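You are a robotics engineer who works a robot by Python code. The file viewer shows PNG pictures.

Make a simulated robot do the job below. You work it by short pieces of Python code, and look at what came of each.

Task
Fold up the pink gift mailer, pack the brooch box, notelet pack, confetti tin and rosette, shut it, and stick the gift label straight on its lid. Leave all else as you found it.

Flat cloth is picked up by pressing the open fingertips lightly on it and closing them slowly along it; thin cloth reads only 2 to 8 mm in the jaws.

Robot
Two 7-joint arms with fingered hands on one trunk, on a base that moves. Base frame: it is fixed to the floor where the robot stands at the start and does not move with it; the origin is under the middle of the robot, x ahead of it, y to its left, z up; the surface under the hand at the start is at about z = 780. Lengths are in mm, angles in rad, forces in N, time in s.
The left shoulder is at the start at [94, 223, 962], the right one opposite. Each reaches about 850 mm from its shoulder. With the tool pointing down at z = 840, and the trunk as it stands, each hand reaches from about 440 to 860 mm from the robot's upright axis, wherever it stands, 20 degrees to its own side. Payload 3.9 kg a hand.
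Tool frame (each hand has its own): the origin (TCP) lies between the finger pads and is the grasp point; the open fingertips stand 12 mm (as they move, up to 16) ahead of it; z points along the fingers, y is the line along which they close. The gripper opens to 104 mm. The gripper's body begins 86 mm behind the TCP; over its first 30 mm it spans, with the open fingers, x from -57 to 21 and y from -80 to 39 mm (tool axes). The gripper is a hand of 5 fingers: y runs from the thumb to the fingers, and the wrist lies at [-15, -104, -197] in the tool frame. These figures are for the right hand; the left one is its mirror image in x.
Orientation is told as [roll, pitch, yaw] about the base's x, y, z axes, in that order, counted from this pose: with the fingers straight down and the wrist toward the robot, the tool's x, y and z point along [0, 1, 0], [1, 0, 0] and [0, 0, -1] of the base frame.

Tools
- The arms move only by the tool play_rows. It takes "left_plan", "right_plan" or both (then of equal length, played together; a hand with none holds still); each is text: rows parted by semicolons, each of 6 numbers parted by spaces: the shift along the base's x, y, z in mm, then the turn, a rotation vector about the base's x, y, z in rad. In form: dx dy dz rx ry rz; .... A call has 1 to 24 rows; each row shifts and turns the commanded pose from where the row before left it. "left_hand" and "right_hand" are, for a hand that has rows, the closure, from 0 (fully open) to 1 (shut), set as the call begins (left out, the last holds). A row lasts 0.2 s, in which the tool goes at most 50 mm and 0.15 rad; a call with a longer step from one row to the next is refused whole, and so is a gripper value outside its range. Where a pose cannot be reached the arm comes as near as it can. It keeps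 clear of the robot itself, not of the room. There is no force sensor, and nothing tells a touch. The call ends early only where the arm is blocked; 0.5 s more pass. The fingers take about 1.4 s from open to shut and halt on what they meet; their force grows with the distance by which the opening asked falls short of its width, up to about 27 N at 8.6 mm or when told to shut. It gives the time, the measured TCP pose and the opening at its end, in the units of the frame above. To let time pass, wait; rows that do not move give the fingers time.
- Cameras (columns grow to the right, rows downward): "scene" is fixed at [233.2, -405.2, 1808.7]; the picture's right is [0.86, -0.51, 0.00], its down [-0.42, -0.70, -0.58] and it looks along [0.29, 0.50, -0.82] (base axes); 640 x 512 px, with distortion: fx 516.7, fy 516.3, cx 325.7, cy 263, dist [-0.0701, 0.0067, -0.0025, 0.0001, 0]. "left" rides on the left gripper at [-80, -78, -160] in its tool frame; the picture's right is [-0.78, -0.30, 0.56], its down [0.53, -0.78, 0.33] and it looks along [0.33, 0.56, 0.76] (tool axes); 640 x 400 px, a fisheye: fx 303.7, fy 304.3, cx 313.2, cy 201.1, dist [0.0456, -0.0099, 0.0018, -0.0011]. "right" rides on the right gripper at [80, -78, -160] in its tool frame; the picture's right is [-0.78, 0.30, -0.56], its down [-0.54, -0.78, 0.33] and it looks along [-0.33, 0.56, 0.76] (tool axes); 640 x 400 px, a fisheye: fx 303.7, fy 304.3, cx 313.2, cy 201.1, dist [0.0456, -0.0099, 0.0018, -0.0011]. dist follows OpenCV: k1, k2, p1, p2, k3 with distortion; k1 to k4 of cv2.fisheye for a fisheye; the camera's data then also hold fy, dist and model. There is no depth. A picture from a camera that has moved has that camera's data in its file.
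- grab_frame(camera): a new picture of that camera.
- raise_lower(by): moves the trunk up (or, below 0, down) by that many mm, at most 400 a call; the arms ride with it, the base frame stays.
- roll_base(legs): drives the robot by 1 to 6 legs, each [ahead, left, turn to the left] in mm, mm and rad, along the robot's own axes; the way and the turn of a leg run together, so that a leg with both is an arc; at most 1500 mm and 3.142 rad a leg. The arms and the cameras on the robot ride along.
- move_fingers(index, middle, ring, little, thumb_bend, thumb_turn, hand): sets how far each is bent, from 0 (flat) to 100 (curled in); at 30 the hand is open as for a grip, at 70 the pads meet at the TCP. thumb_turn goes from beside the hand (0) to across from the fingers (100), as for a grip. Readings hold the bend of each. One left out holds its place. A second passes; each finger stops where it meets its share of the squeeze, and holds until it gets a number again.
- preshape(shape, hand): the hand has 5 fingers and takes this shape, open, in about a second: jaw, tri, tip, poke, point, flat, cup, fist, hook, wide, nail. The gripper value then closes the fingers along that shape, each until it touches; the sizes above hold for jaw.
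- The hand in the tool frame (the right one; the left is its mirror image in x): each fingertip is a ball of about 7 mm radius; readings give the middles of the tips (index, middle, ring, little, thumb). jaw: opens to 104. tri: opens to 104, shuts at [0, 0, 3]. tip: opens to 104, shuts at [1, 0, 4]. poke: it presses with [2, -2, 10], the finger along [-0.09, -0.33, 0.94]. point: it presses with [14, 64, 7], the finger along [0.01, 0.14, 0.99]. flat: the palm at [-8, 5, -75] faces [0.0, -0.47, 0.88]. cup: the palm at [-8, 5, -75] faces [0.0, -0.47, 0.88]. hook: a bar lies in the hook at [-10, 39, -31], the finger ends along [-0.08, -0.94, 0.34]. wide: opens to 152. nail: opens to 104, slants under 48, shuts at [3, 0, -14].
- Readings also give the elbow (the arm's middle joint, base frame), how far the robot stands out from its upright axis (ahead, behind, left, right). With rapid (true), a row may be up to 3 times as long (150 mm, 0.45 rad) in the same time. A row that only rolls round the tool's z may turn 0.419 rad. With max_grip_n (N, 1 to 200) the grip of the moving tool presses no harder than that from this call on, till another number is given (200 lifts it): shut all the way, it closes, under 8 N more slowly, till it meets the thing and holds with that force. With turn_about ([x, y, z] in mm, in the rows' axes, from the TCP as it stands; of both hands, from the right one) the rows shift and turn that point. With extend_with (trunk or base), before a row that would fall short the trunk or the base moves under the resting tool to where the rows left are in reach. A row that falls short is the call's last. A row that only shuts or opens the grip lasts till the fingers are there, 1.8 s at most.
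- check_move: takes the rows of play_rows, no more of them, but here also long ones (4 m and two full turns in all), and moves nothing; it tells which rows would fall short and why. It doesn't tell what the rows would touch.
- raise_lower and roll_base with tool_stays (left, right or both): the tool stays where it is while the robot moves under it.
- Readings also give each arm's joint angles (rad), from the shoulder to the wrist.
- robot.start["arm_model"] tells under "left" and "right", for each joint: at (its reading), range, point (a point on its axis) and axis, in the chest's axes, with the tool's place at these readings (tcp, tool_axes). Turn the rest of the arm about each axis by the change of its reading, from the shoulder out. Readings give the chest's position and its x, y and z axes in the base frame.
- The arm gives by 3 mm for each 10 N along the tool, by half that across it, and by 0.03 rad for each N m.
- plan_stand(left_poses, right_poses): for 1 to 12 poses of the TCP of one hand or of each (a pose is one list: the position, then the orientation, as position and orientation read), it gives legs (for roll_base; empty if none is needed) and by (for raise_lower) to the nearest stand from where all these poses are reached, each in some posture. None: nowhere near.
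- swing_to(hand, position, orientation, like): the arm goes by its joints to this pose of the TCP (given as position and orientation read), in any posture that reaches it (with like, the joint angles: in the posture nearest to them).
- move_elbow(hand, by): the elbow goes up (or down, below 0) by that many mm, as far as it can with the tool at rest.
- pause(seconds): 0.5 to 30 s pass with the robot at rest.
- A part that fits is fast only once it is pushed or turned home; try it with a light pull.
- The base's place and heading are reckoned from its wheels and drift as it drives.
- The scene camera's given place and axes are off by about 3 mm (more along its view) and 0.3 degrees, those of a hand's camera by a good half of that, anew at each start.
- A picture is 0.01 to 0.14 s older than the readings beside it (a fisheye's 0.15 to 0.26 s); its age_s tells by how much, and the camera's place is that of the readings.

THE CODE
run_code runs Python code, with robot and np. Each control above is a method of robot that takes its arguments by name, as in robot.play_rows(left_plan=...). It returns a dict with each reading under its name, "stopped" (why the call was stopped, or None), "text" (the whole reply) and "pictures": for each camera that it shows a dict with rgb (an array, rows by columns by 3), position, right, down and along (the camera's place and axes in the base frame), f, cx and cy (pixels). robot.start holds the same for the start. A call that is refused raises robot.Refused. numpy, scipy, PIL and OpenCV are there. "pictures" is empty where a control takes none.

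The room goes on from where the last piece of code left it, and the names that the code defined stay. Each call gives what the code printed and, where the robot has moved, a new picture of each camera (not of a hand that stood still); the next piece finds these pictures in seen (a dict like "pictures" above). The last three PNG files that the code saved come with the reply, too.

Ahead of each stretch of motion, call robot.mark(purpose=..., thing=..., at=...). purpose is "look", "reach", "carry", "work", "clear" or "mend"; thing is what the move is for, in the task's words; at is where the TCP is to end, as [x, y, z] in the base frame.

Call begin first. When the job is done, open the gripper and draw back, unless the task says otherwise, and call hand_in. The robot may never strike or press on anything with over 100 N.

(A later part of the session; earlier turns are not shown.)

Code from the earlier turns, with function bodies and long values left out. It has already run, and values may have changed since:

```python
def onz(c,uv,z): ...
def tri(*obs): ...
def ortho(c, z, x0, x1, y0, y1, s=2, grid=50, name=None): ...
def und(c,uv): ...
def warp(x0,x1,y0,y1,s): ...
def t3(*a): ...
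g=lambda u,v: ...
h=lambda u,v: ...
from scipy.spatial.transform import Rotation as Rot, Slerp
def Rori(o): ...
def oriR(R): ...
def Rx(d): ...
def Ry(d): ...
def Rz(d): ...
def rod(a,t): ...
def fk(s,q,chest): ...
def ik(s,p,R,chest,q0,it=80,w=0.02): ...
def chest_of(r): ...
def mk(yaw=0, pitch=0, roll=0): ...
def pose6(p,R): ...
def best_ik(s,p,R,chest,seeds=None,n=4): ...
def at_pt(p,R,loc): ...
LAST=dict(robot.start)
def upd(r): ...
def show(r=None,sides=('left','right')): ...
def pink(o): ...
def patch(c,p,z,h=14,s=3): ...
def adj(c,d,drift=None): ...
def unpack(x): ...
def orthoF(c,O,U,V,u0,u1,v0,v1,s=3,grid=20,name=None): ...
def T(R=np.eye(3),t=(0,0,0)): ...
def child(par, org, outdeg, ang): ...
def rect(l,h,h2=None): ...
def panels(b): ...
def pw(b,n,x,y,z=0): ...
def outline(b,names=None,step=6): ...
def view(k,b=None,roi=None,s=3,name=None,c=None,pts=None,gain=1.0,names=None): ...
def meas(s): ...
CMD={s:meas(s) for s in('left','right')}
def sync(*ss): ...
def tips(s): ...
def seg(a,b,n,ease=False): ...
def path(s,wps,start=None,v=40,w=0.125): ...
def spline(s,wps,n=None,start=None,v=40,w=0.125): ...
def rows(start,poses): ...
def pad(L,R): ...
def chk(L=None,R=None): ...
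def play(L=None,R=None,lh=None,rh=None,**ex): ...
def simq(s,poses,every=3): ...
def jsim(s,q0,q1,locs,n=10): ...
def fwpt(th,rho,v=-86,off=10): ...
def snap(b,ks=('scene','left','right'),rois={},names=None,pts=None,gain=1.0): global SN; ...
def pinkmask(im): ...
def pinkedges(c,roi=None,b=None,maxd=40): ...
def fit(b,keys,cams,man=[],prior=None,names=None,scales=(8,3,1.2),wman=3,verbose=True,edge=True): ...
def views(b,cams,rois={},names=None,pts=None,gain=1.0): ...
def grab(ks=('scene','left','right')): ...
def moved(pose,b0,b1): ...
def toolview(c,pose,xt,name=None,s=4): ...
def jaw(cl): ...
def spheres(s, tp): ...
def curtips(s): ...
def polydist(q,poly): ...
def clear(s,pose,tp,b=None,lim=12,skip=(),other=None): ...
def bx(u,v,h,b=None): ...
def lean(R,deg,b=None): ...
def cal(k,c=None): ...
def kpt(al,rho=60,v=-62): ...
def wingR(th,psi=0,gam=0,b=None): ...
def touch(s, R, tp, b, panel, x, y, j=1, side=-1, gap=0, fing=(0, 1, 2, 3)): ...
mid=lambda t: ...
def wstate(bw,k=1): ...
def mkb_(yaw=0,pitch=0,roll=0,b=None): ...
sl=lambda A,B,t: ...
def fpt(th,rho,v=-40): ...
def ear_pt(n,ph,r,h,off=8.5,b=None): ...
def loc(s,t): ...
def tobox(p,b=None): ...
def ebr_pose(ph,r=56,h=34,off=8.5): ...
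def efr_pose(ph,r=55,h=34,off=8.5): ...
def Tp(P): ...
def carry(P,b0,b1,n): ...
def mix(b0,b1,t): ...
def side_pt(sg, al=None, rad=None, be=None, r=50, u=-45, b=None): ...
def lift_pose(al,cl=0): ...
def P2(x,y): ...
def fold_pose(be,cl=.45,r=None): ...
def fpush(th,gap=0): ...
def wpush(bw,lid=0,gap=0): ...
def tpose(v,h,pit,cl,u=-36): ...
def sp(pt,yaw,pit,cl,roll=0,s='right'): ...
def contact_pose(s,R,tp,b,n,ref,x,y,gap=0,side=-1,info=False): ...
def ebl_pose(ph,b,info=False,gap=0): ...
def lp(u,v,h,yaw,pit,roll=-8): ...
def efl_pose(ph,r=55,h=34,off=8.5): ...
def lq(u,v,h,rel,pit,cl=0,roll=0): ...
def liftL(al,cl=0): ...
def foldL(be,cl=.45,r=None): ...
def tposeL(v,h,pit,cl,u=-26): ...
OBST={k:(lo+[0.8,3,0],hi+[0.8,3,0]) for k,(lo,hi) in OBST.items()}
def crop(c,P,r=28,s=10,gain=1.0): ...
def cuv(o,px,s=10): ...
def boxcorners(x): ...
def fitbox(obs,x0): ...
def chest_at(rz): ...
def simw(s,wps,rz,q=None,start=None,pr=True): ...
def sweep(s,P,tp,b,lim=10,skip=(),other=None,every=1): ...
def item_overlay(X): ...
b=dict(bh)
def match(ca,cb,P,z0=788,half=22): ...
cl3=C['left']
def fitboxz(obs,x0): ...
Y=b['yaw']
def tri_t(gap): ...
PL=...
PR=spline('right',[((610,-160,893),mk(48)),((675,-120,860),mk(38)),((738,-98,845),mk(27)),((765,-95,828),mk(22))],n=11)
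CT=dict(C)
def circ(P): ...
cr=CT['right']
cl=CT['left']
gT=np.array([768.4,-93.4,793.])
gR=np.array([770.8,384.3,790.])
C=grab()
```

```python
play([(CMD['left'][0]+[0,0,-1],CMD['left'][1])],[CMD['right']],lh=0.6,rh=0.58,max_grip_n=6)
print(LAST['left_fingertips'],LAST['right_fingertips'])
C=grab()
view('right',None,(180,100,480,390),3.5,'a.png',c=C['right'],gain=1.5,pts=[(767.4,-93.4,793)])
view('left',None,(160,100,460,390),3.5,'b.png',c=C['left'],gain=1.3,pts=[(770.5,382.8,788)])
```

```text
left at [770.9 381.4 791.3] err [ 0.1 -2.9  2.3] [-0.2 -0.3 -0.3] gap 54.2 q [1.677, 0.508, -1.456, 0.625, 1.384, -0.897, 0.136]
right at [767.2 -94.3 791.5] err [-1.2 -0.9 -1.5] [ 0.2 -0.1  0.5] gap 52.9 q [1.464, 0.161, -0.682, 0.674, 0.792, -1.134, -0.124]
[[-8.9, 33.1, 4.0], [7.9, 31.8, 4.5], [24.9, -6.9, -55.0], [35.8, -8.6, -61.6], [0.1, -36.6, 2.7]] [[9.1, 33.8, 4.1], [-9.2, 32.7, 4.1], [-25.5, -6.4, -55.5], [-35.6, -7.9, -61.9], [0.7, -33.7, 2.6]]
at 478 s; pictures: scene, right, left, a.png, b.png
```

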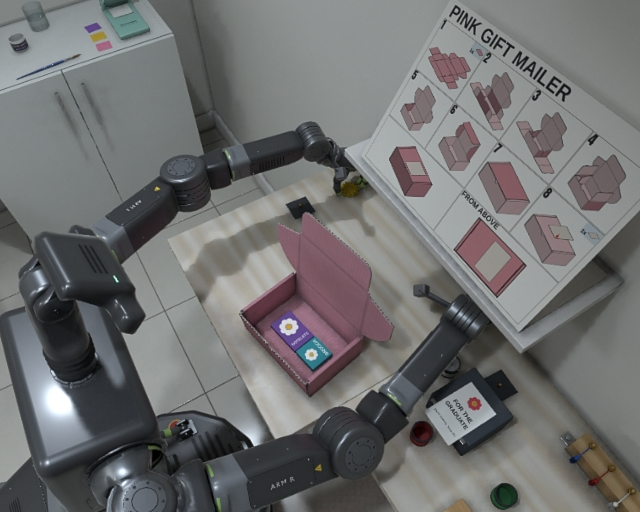

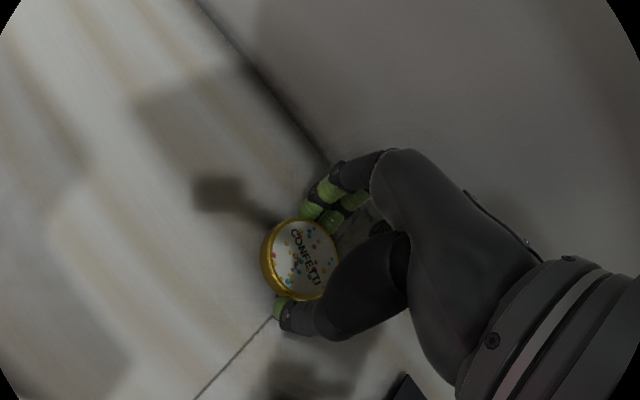

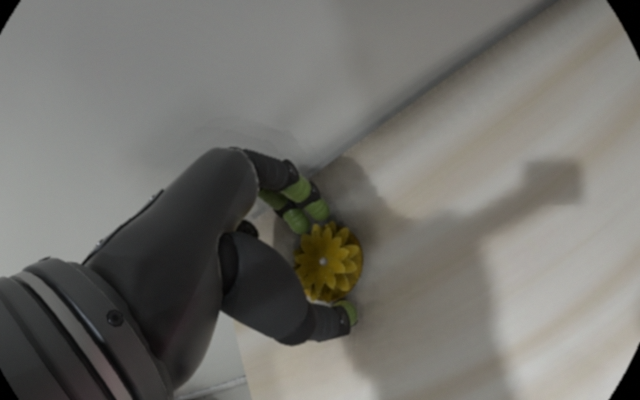

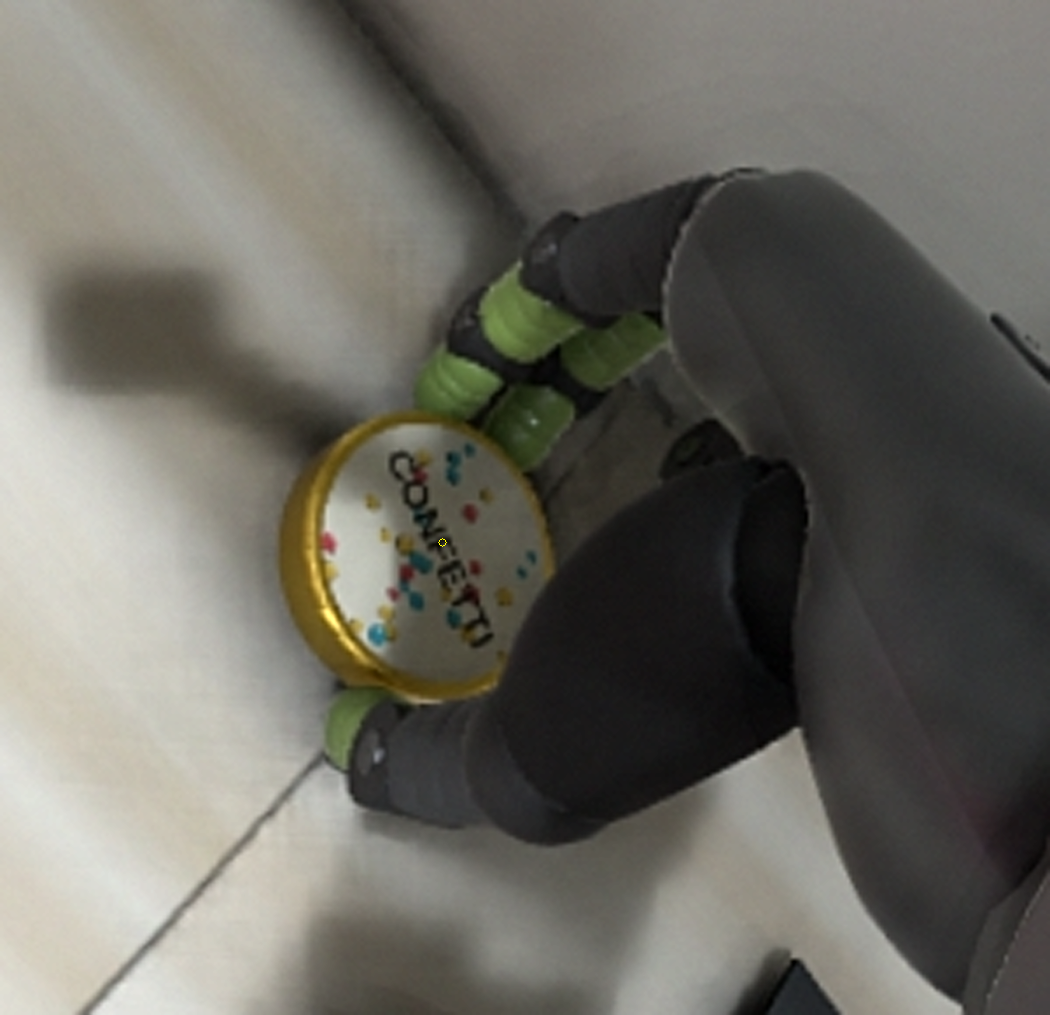

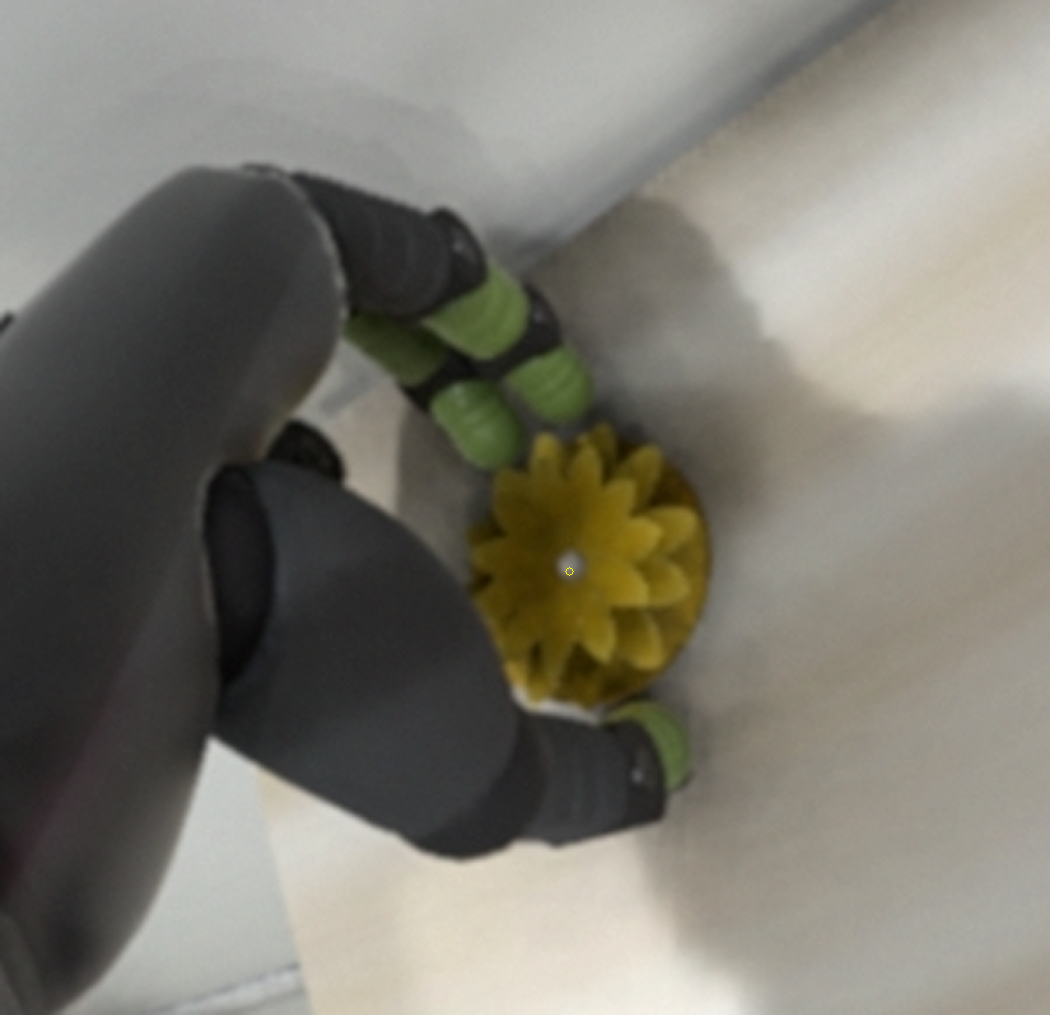

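```python
OBST.pop('tin',None); OBST.pop('ros',None)
robot.mark(purpose='carry',thing='confetti tin and rosette',at=[float(v) for v in bx(-2,-44,28).round(0)])
pl,Rl=CMD['left']; pr,Rr=CMD['right']
play([(pl+[0,0,1],Rl),(pl+[0,0,2],Rl),(pl+[0,0,2.2],Rl),(pl+[0,0,2.4],Rl)],[(pr+[0,0,z],Rr) for z in(2,6,14,26)])
print(LAST['left_fingertips'])
play([(pl+[0,0,z],Rl) for z in(6,14,28)],[(pr+d,Rr) for d in np.array([[-4,0,36],[-12,-1,45],[-24,-3,52]])])
print(LAST['left_fingertips'])
C=grab()
view('right',None,(180,100,480,390),3.5,'a.png',c=C['right'],gain=1.5)
view('left',None,(160,100,460,390),3.5,'b.png',c=C['left'],gain=1.3)
```

```text
left at [771.  381.4 791.3] err [ 0.2 -2.9 -0.1] [-0.1 -0.3 -0.3] gap 46.2 q [1.679, 0.513, -1.457, 0.637, 1.381, -0.895, 0.143]
right at [768.3 -94.  817.8] err [-0.1 -0.6 -1.2] [ 0.3 -0.3  0.5] gap 47.5 q [1.504, 0.161, -0.674, 0.682, 0.792, -1.18, -0.115]
[[-8.0, 28.8, 4.6], [9.3, 30.5, 3.8], [24.8, -6.7, -65.0], [37.0, -6.6, -69.5], [-0.3, -31.9, 3.4]]
left at [770.5 382.8 817.2] err [-0.3 -1.5  0.2] [-0.1 -0.3 -0.3] gap 45.9 q [1.723, 0.524, -1.487, 0.651, 1.408, -0.927, 0.147]
right at [742.4 -95.3 845.4] err [-2.   1.1  0.4] [ 0.2 -0.1  0.5] gap 47.5 q [1.463, 0.25, -0.698, 0.923, 0.81, -1.295, -0.005]
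[[-8.0, 28.8, 4.6], [9.3, 30.5, 3.8], [24.7, -4.9, -63.9], [37.0, -6.6, -69.5], [-0.3, -31.9, 3.4]]
at 481 s; pictures: scene, right, left, a.png, b.png
```

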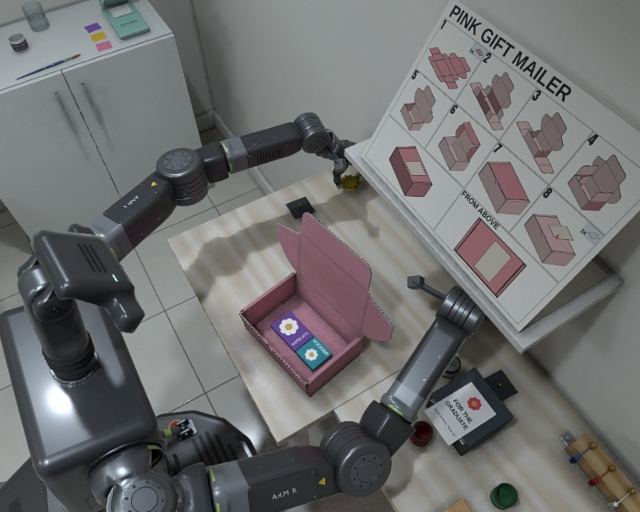

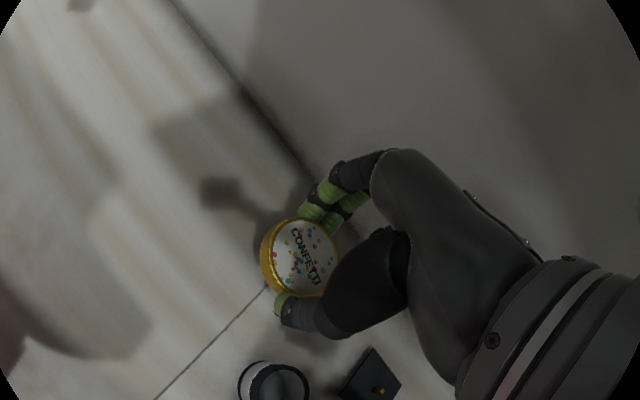

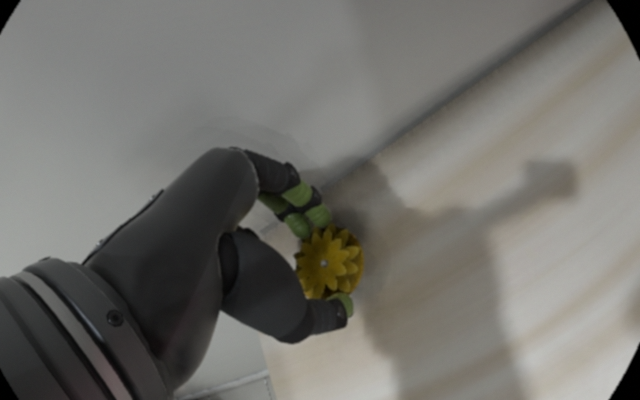

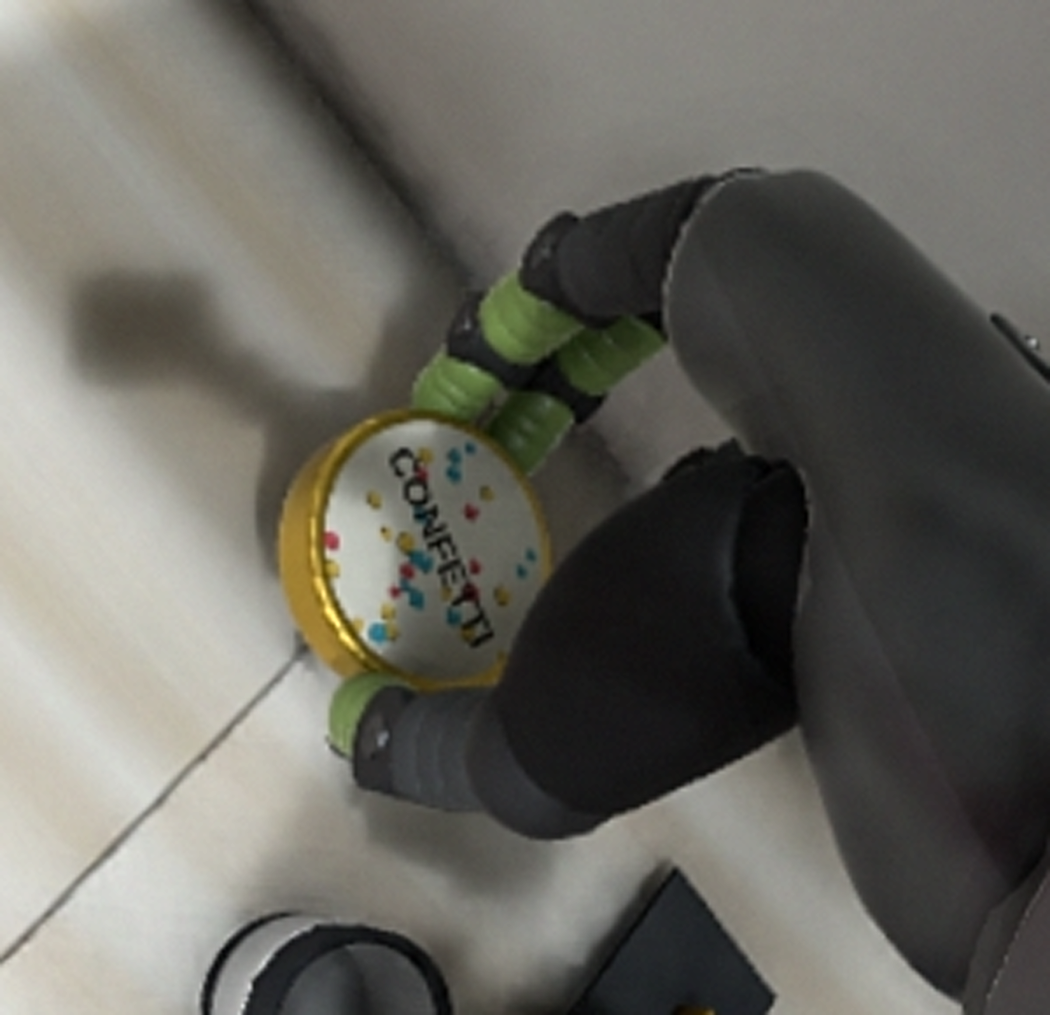

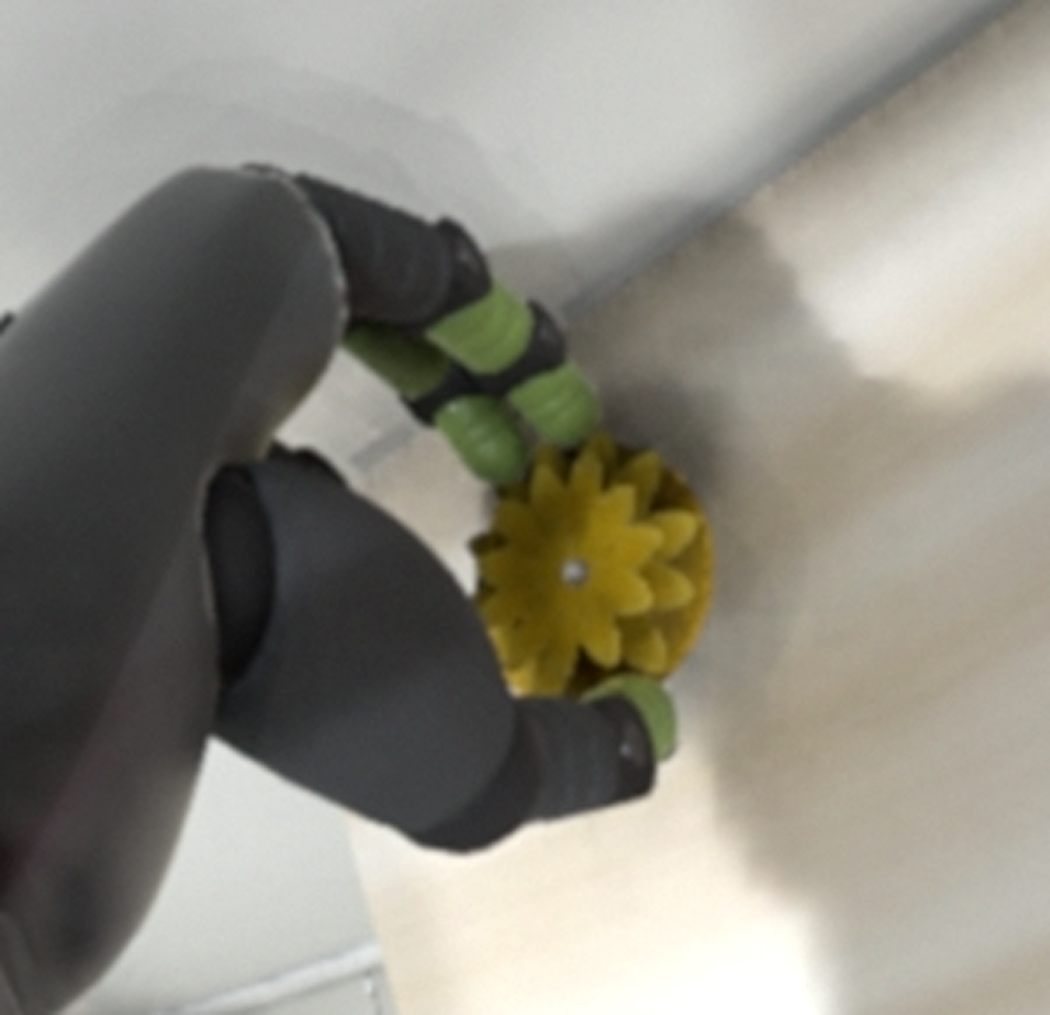

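```python
for yw in (0,11,25,40,55):
    print(yw,clear('right',(bx(-2,-41,27),mk(yw)),tri_t(62),b,lim=16,skip=('base',)))
PR=spline('right',[((680,-118,860),mk(36)),((610,-160,893),mk(48)),((520,-185,897),mk(58)),((445,-120,897),mk(55)),(bx(-4,-55,108),mk(40)),(bx(-2,-41,80),mk(30))],v=38)
PL=spline('left',[((730,381,850),mk(-3)),((620,380,862),mk(-14)),((490,355,880),mk(-35))],n=len(PR)-4)
print(len(PR))
sweep('right',PR,tri_t(48),b,lim=16,skip=('base',)); sweep('left',PL,tri_t(46),b,lim=16)
simq('right',PR+seg(PR[-1],(bx(-2,-41,27),mk(30)),3))
```

```text
0 ebr:l 13; sr:l 15; irs:l 6; ir:l 5
11 bw:m 14; ebr:l 16; irs:l 10; ir:l 8
25 bw:m 13; lid:m 16; irs:l 16; ir:l 14
40 bw:m 16
55 
14
right 1 [ 679. -118.  860.] shelf:wrist 15
2 [ 1.33  0.49 -0.6   1.36  1.08 -1.51 -0.2 ] 0.0 0.0 elb [ 342. -322.  919.] wr [ 581. -217. 1073.]
5 [ 1.19  0.71 -0.45  1.7   1.35 -1.66 -0.3 ] 0.0 0.0 elb [ 290. -387.  905.] wr [ 500. -275. 1094.]
8 [ 1.07  0.77 -0.4   2.12  1.39 -1.69  0.02] 0.0 0.0 elb [ 264. -402.  888.] wr [ 401. -228. 1094.]
11 [ 1.23  0.47 -0.7   2.17  1.04 -1.77  0.5 ] 0.0 0.0 elb [ 331. -316.  888.] wr [ 382.  -96. 1090.]
14 [ 1.16  0.4  -0.86  2.19  0.77 -1.79  0.74] 0.0 0.0 elb [ 328. -293.  864.] wr [ 365.  -51. 1042.]
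16 [ 1.08  0.43 -0.9   2.19  0.69 -1.7   0.72] 0.0 0.0 elb [ 311. -302.  846.] wr [ 365.  -51. 1007.]
at 481 s; pictures: none, as the robot has not moved
```

```python
PR=spline('right',[((680,-118,860),mk(36)),((610,-160,893),mk(48)),((520,-185,897),mk(56)),((445,-120,897),mk(56)),(bx(-4,-55,108),mk(55)),(bx(-2,-43,75),mk(55))],v=38)
sweep('right',PR,tri_t(48),b,lim=14,skip=('base',))
robot.mark(purpose='carry',thing='confetti tin',at=[float(v) for v in bx(-2,-43,27).round(0)])
play(PL+[PL[-1]]*(len(PR)-len(PL)),PR)
C=grab()
view('right',b,None,2,'a.png',c=C['right'],gain=1.4)
view('left',None,None,2,'b.png',c=C['left'],gain=1.3)
```

```text
left at [488.7 354.4 880.1] err [-1.3 -0.6  0.1] [-0.3 -0.  -0.3] gap 45.9 q [1.785, 1.351, -1.422, 1.97, 1.635, -1.07, 0.009]
right at [449.4  12.2 856.7] err [ 1.   0.3 -0.8] [0.2 0.2 0.3] gap 47.5 q [1.148, 0.443, -0.73, 2.103, 1.065, -1.648, 0.262]
at 486 s; pictures: scene, right, left, a.png, b.png
```

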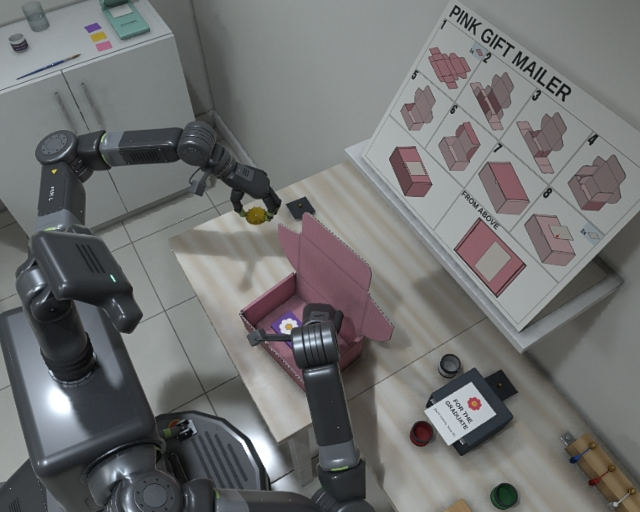

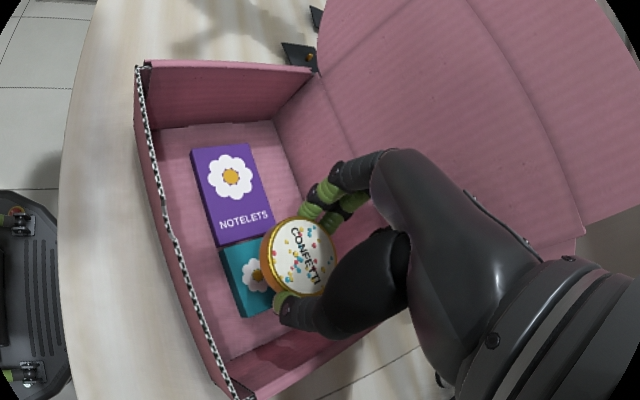

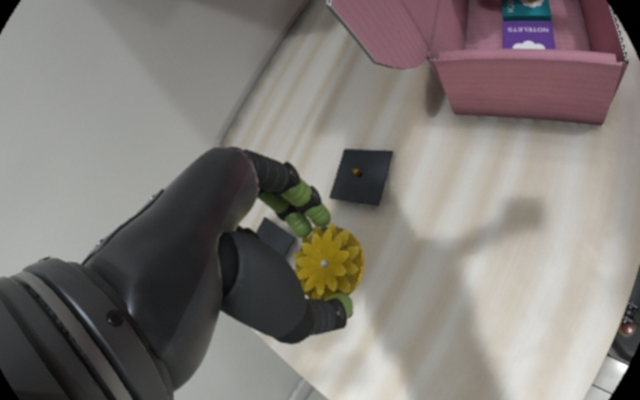

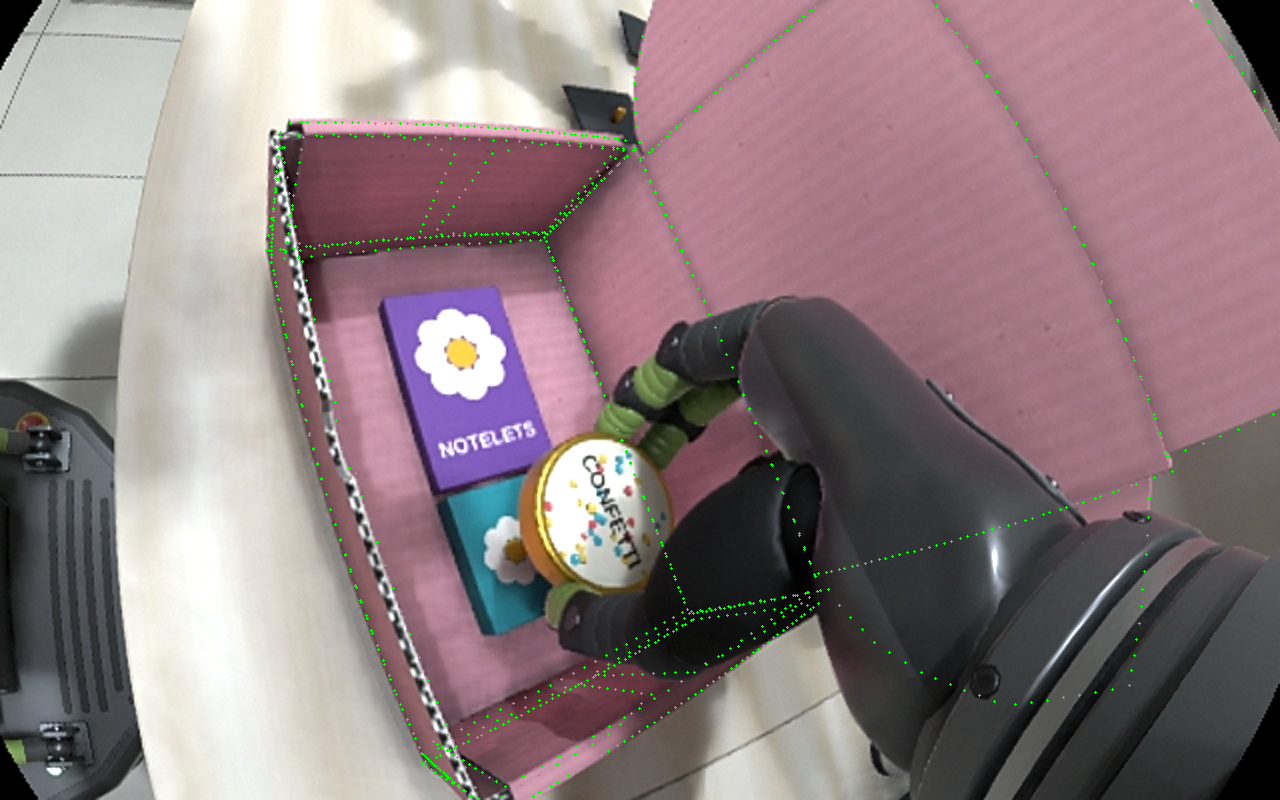

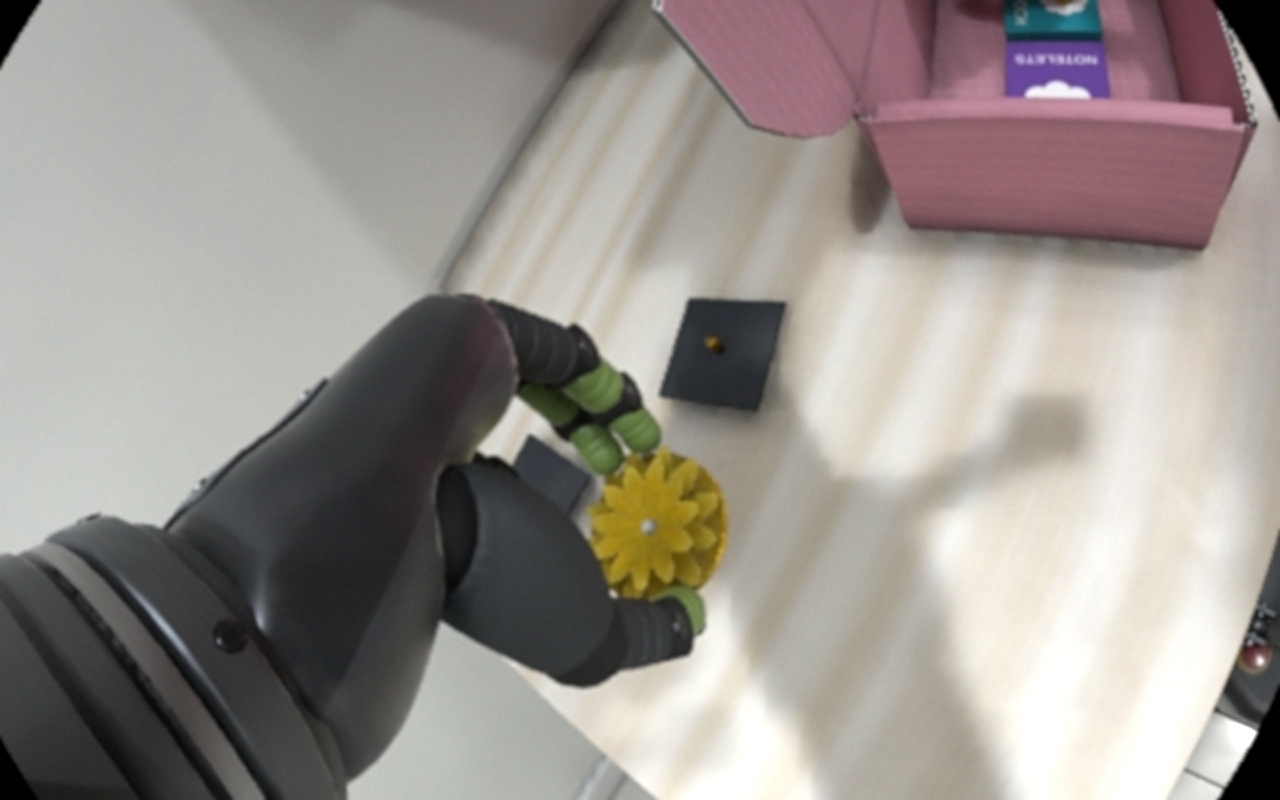

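```python
cr=C['right']
print(tobox(onz(cr,[cuv((0,0),p,2) for p in[(447,494),(490,632)]],798.5)).round(1),tobox(onz(cr,[cuv((0,0),p,2) for p in[(385,296),(497,286),(442,488)]],794)).round(1))
print('tin',tobox(onz(cr,cuv((0,0),(606,514),2),meas('right')[0][2]+2)).round(1),tobox(meas('right')[0]).round(1))
play(None,seg(CMD['right'],(bx(-3,-43,28),mk(55)),3,ease=True))
robot.mark(purpose='clear',thing='confetti tin',at=[float(v) for v in bx(-3,-43,140).round(0)])
play(None,[CMD['right']],rh=0.42)
C=grab()
view('right',b,None,2,'a.png',c=C['right'],gain=1.4)
print(LAST['right_elbow'])
```

```text
[[-29.7 -14.8  16. ]
 [-32.6 -69.5  16. ]] [[-28.6  73.   11.5]
 [ 26.1  71.9  11.5]
 [-29.2 -11.5  11.5]]
tin [ -4.9 -42.5  76.2] [ -0.9 -42.9  74.2]
left at [488.8 354.4 879.9] err [-1.2 -0.6 -0.1] [-0.4 -0.1 -0.3] gap 45.9 q [1.784, 1.351, -1.422, 1.969, 1.634, -1.068, 0.007]
right at [448.4  10.9 811.5] err [ 1.  -0.8  1. ] [0.2 0.2 0.4] gap 47.2 q [1.04, 0.478, -0.773, 2.112, 0.983, -1.555, 0.218]
left at [488.8 354.4 879.9] err [-1.2 -0.6 -0.1] [-0.3 -0.  -0.3] gap 45.9 q [1.784, 1.351, -1.422, 1.969, 1.634, -1.068, 0.007]
right at [448.4  10.8 811.7] err [ 1.  -0.9  1.2] [0.4 0.2 0.3] gap 60.4 q [1.04, 0.478, -0.771, 2.112, 0.983, -1.555, 0.218]
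[302.4, -318.3, 841.2]
at 488 s; pictures: scene, right, a.png
```

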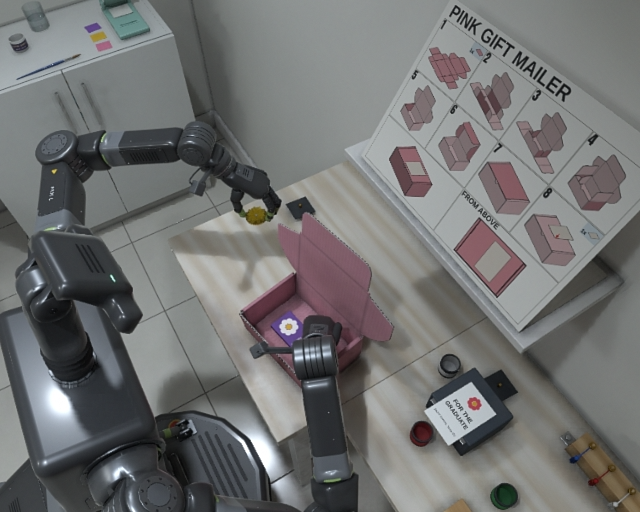

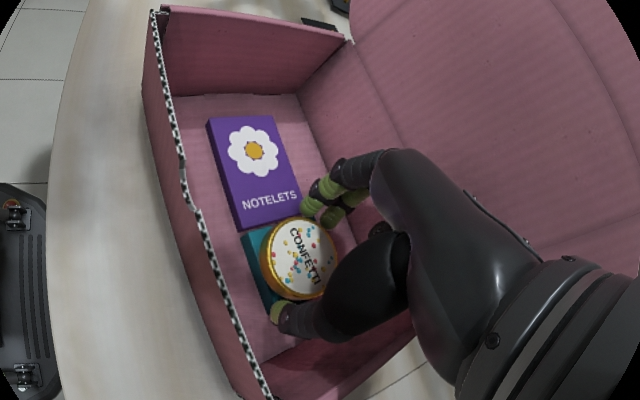

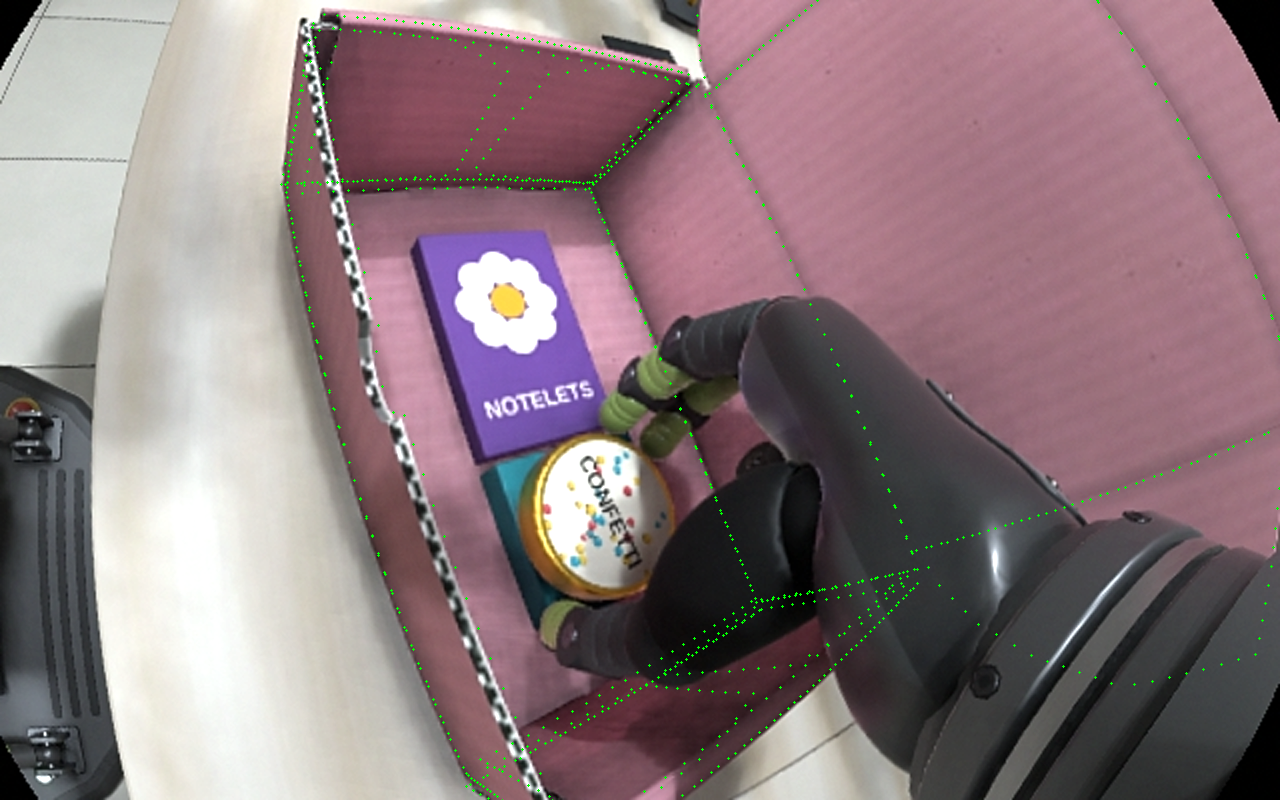

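```python
r=upd(robot.raise_lower(by=115,tool_stays='left')); show(); sync('right')
OBST['disp']=(np.array([553,-335,780.]),np.array([724,-200,864.]))
def thumb_loc(s,cl): return loc(s,jaw(cl)[4])
def wing_pose(s,bb,th,a=55,c=82,cl=0.4,off=10.5,roll=60):
    n='wr' if s=='right' else 'wl'; q=dict(bb); q[n]=th
    M=panels(q)[n][0]; sg=1 if s=='right' else -1
    P=(M@np.array([a,sg*c,-off,1.]))[:3]
    R=mk(bb['yaw'],0,roll*sg)@np.eye(3)
    R=Rz(bb['yaw'])@Ry(90-bb['bw']-bb['lid'])@Rz(-bb['yaw'])@R
    return at_pt(P,R,thumb_loc(s,cl)),R
print(tobox(pw(b,'wr',55,82,-10.5)).round(1),tobox(pw(b,'wl',55,-82,-10.5)).round(1))
for th in (0,45,90,120,140):
    p=wing_pose('right',b,th); q=dict(b); q['wr']=th
    print(th,tobox(p[0]).round(0),clear('right',p,jaw(.4),q,lim=16,other=((bx(-1.5,33,10),mk(Y)),tri_t(70))))
```

```text
stopped: None t 490.6
left [488.2, 354.1, 879.2] [-0.004, -0.003, -0.616] gap 45.6 q [1.504, 1.237, -1.648, 1.803, 1.524, -0.744, -0.059] elb [148.3, 569.5, 1130.2]
right [448.3, 11.9, 924.3] [0.007, 0.003, 0.966] gap 60.6 q [0.96, 0.476, -0.82, 1.953, 1.014, -1.464, 0.138] elb [271.4, -316.4, 980.7]
[  95.  -152.3  158.6] [ 93.1 152.6 158.8]
0 [ 134. -154.  157.] wr:t -6,tT 0
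45 [  92. -146.  160.] wr:tT -1,t 2
90 [  69. -110.  162.] lid:iT 13; wr:tT -1,t 8,iT 14
120 [ 71. -81. 162.] lid:mT 15,iT 15,rT 16; wr:tT -1,t 8
140 [ 80. -64. 161.] wr:tT -1,t 7
at 491 s; pictures: scene, right
```

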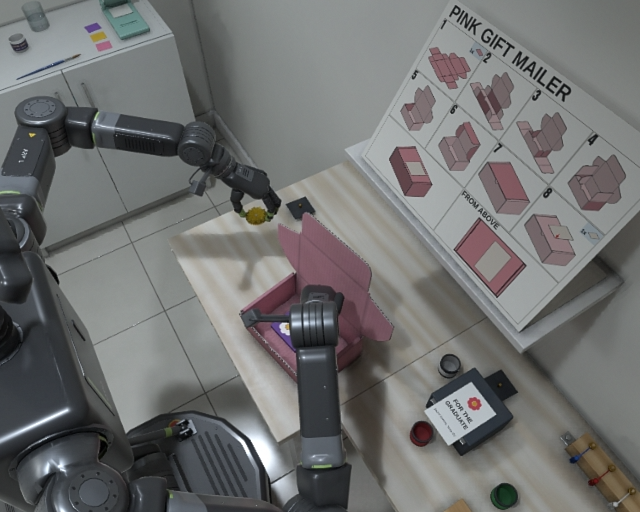

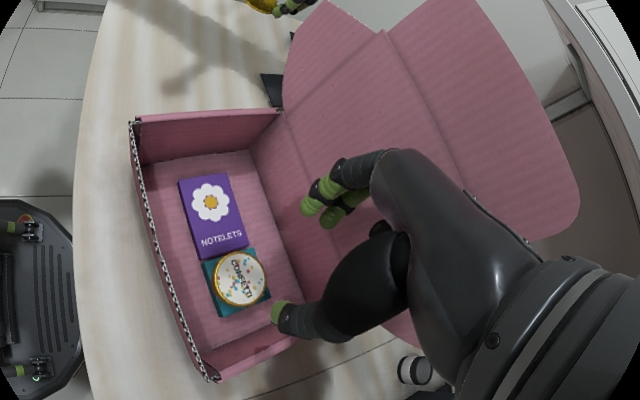

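```python
W0=wing_pose('right',b,0); RW=W0[1]
def rmix(A,B,t): return Rot.from_rotvec(Rot.from_matrix(B@A.T).as_rotvec()*t).as_matrix()@A
Rr=CMD['right'][1]
PR=spline('right',[(bx(-2,-150,150),rmix(Rr,RW,0.3)),(bx(50,-222,158),rmix(Rr,RW,0.7)),(bx(150,-205,158),RW)],v=38)
PL=spline('left',[((398,240,893),mk(-35)),(bx(-10,70,108),mk(-8)),(bx(-2,35,75),mk(Y))],v=36)
n=max(len(PR),len(PL)+3); PL=[CMD['left']]*(n-len(PL))+PL; PR=PR+[PR[-1]]*(n-len(PR))
print(n)
sweep('right',PR,jaw(.4),b,lim=16); sweep('left',PL,tri_t(46),b,lim=14,other=(PR,jaw(.4)))
arc=[wing_pose('right',b,th) for th in range(0,141,20)]
simq('right',PR+path('right',arc,start=PR[-1]),every=2); simq('left',PL+seg(PL[-1],(bx(-2,35,10),mk(Y)),3))
chk(PL,PR)
```

```text
14
right 3 [ 477. -107.  934.] wr:r 15
1 [ 0.85  0.65 -0.64  1.91  1.22 -1.38  0.1 ] 0.0 0.0 elb [ 229. -366.  976.] wr [ 422. -179. 1115.]
3 [ 0.79  0.73 -0.51  1.79  1.39 -1.34  0.08] 0.0 0.0 elb [ 207. -388.  976.] wr [ 443. -248. 1104.]
5 [ 0.77  0.73 -0.42  1.61  1.52 -1.32  0.08] 0.0 0.0 elb [ 203. -391.  975.] wr [ 469. -303. 1089.]
7 [ 0.8   0.68 -0.39  1.41  1.58 -1.3   0.12] 0.0 0.0 elb [ 216. -377.  973.] wr [ 500. -331. 1069.]
9 [ 0.9   0.55 -0.4   1.16  1.58 -1.25  0.18] 0.0 0.0 elb [ 250. -342.  976.] wr [ 544. -325. 1046.]
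11 [ 0.97  0.46 -0.41  0.99  1.58 -1.21  0.2 ] 0.0 0.0 elb [ 272. -316.  984.] wr [ 570. -311. 1034.]
13 [ 0.97  0.46 -0.41  0.99  1.58 -1.21  0.2 ] 0.0 0.0 elb [ 272. -316.  984.] wr [ 570. -311. 1034.]
15 [ 0.87  0.46 -0.44  1.22  1.51 -1.13  0.36] 0.0 0.0 elb [ 255. -316.  961.] wr [ 545. -264. 1033.]
17 [ 0.77  0.54 -0.42  1.43  1.51 -1.11  0.47] 0.0 0.0 elb [ 226. -338.  947.] wr [ 507. -266. 1036.]
19 [ 0.7   0.56 -0.43  1.59  1.45 -1.07  0.59] 0.0 0.0 elb [ 210. -344.  936.] wr [ 476. -242. 1038.]
21 [ 0.7   0.51 -0.48  1.65  1.36 -1.04  0.68] 0.0 0.0 elb [ 214. -330.  930.] wr [ 468. -205. 1038.]
22 [ 0.72  0.47 -0.51  1.62  1.32 -1.03  0.7 ] 0.0 0.0 elb [ 223. -317.  929.] wr [ 474. -186. 1037.]
2 [ 1.5   1.22 -1.65  1.79  1.52 -0.75 -0.06] 0.0 0.0 elb [ 152.  570. 1133.] wr [ 413.  427. 1077.]
5 [ 1.52  1.27 -1.67  2.2   1.16 -0.82  0.44] 0.0 0.0 elb [ 138.  576. 1136.] wr [ 331.  348. 1089.]
8 [ 1.48  0.96 -1.64  2.29  0.82 -1.14  1.09] 0.0 0.0 elb [ 226.  525. 1119.] wr [ 314.  236. 1090.]
11 [ 1.44  0.57 -1.62  2.16  0.71 -1.53  1.58] 0.0 0.0 elb [ 305.  430. 1097.] wr [ 318.  127. 1083.]
14 [ 1.34  0.42 -1.66  2.    0.62 -1.65  1.81] 0.0 0.0 elb [ 318.  384. 1062.] wr [ 327.   82. 1033.]
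16 [ 1.27  0.41 -1.72  1.94  0.53 -1.58  1.83] 0.0 0.0 elb [ 313.  380. 1041.] wr [327.  82. 990.]
every row is in reach
left fingertips at the last pose, as now bent (base frame): [[461.0, 85.0, 854.0], [459.0, 102.0, 854.0], [421.0, 110.0, 923.0], [418.0, 122.0, 928.0], [400.0, 81.0, 855.0]]
right fingertips at the last pose, as now bent (base frame): [[663.0, -101.0, 944.0], [664.0, -110.0, 929.0], [634.0, -176.0, 948.0], [635.0, -188.0, 942.0], [591.0, -121.0, 943.0]]
at 491 s; pictures: scene
```

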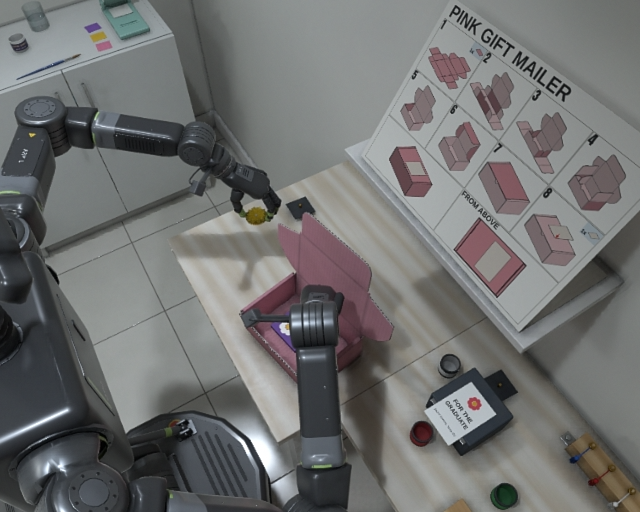

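```python
robot.mark(purpose='carry',thing='rosette',at=[float(v) for v in bx(-2,35,23).round(0)])
play(PL,PR)
upd(robot.preshape(shape='jaw',hand='right'))
C=grab()
view('right',b,None,2,'a.png',c=C['right'],gain=1.4)
view('left',b,None,2,'b.png',c=C['left'],gain=1.3)
```

```text
left at [431.5  88.4 857.4] err [-1.2  0.1 -0.1] [-0.  -0.5 -0.1] gap 41.9 q [1.346, 0.424, -1.606, 2.044, 0.637, -1.71, 1.785]
right at [ 629.4 -117.2  943.1] err [-0.4 -0.9  2.6] [-0.3  0.3 -0.2] gap 60.6 q [0.955, 0.468, -0.394, 1.033, 1.555, -1.213, 0.232]
at 496 s; pictures: scene, right, left, a.png, b.png
```

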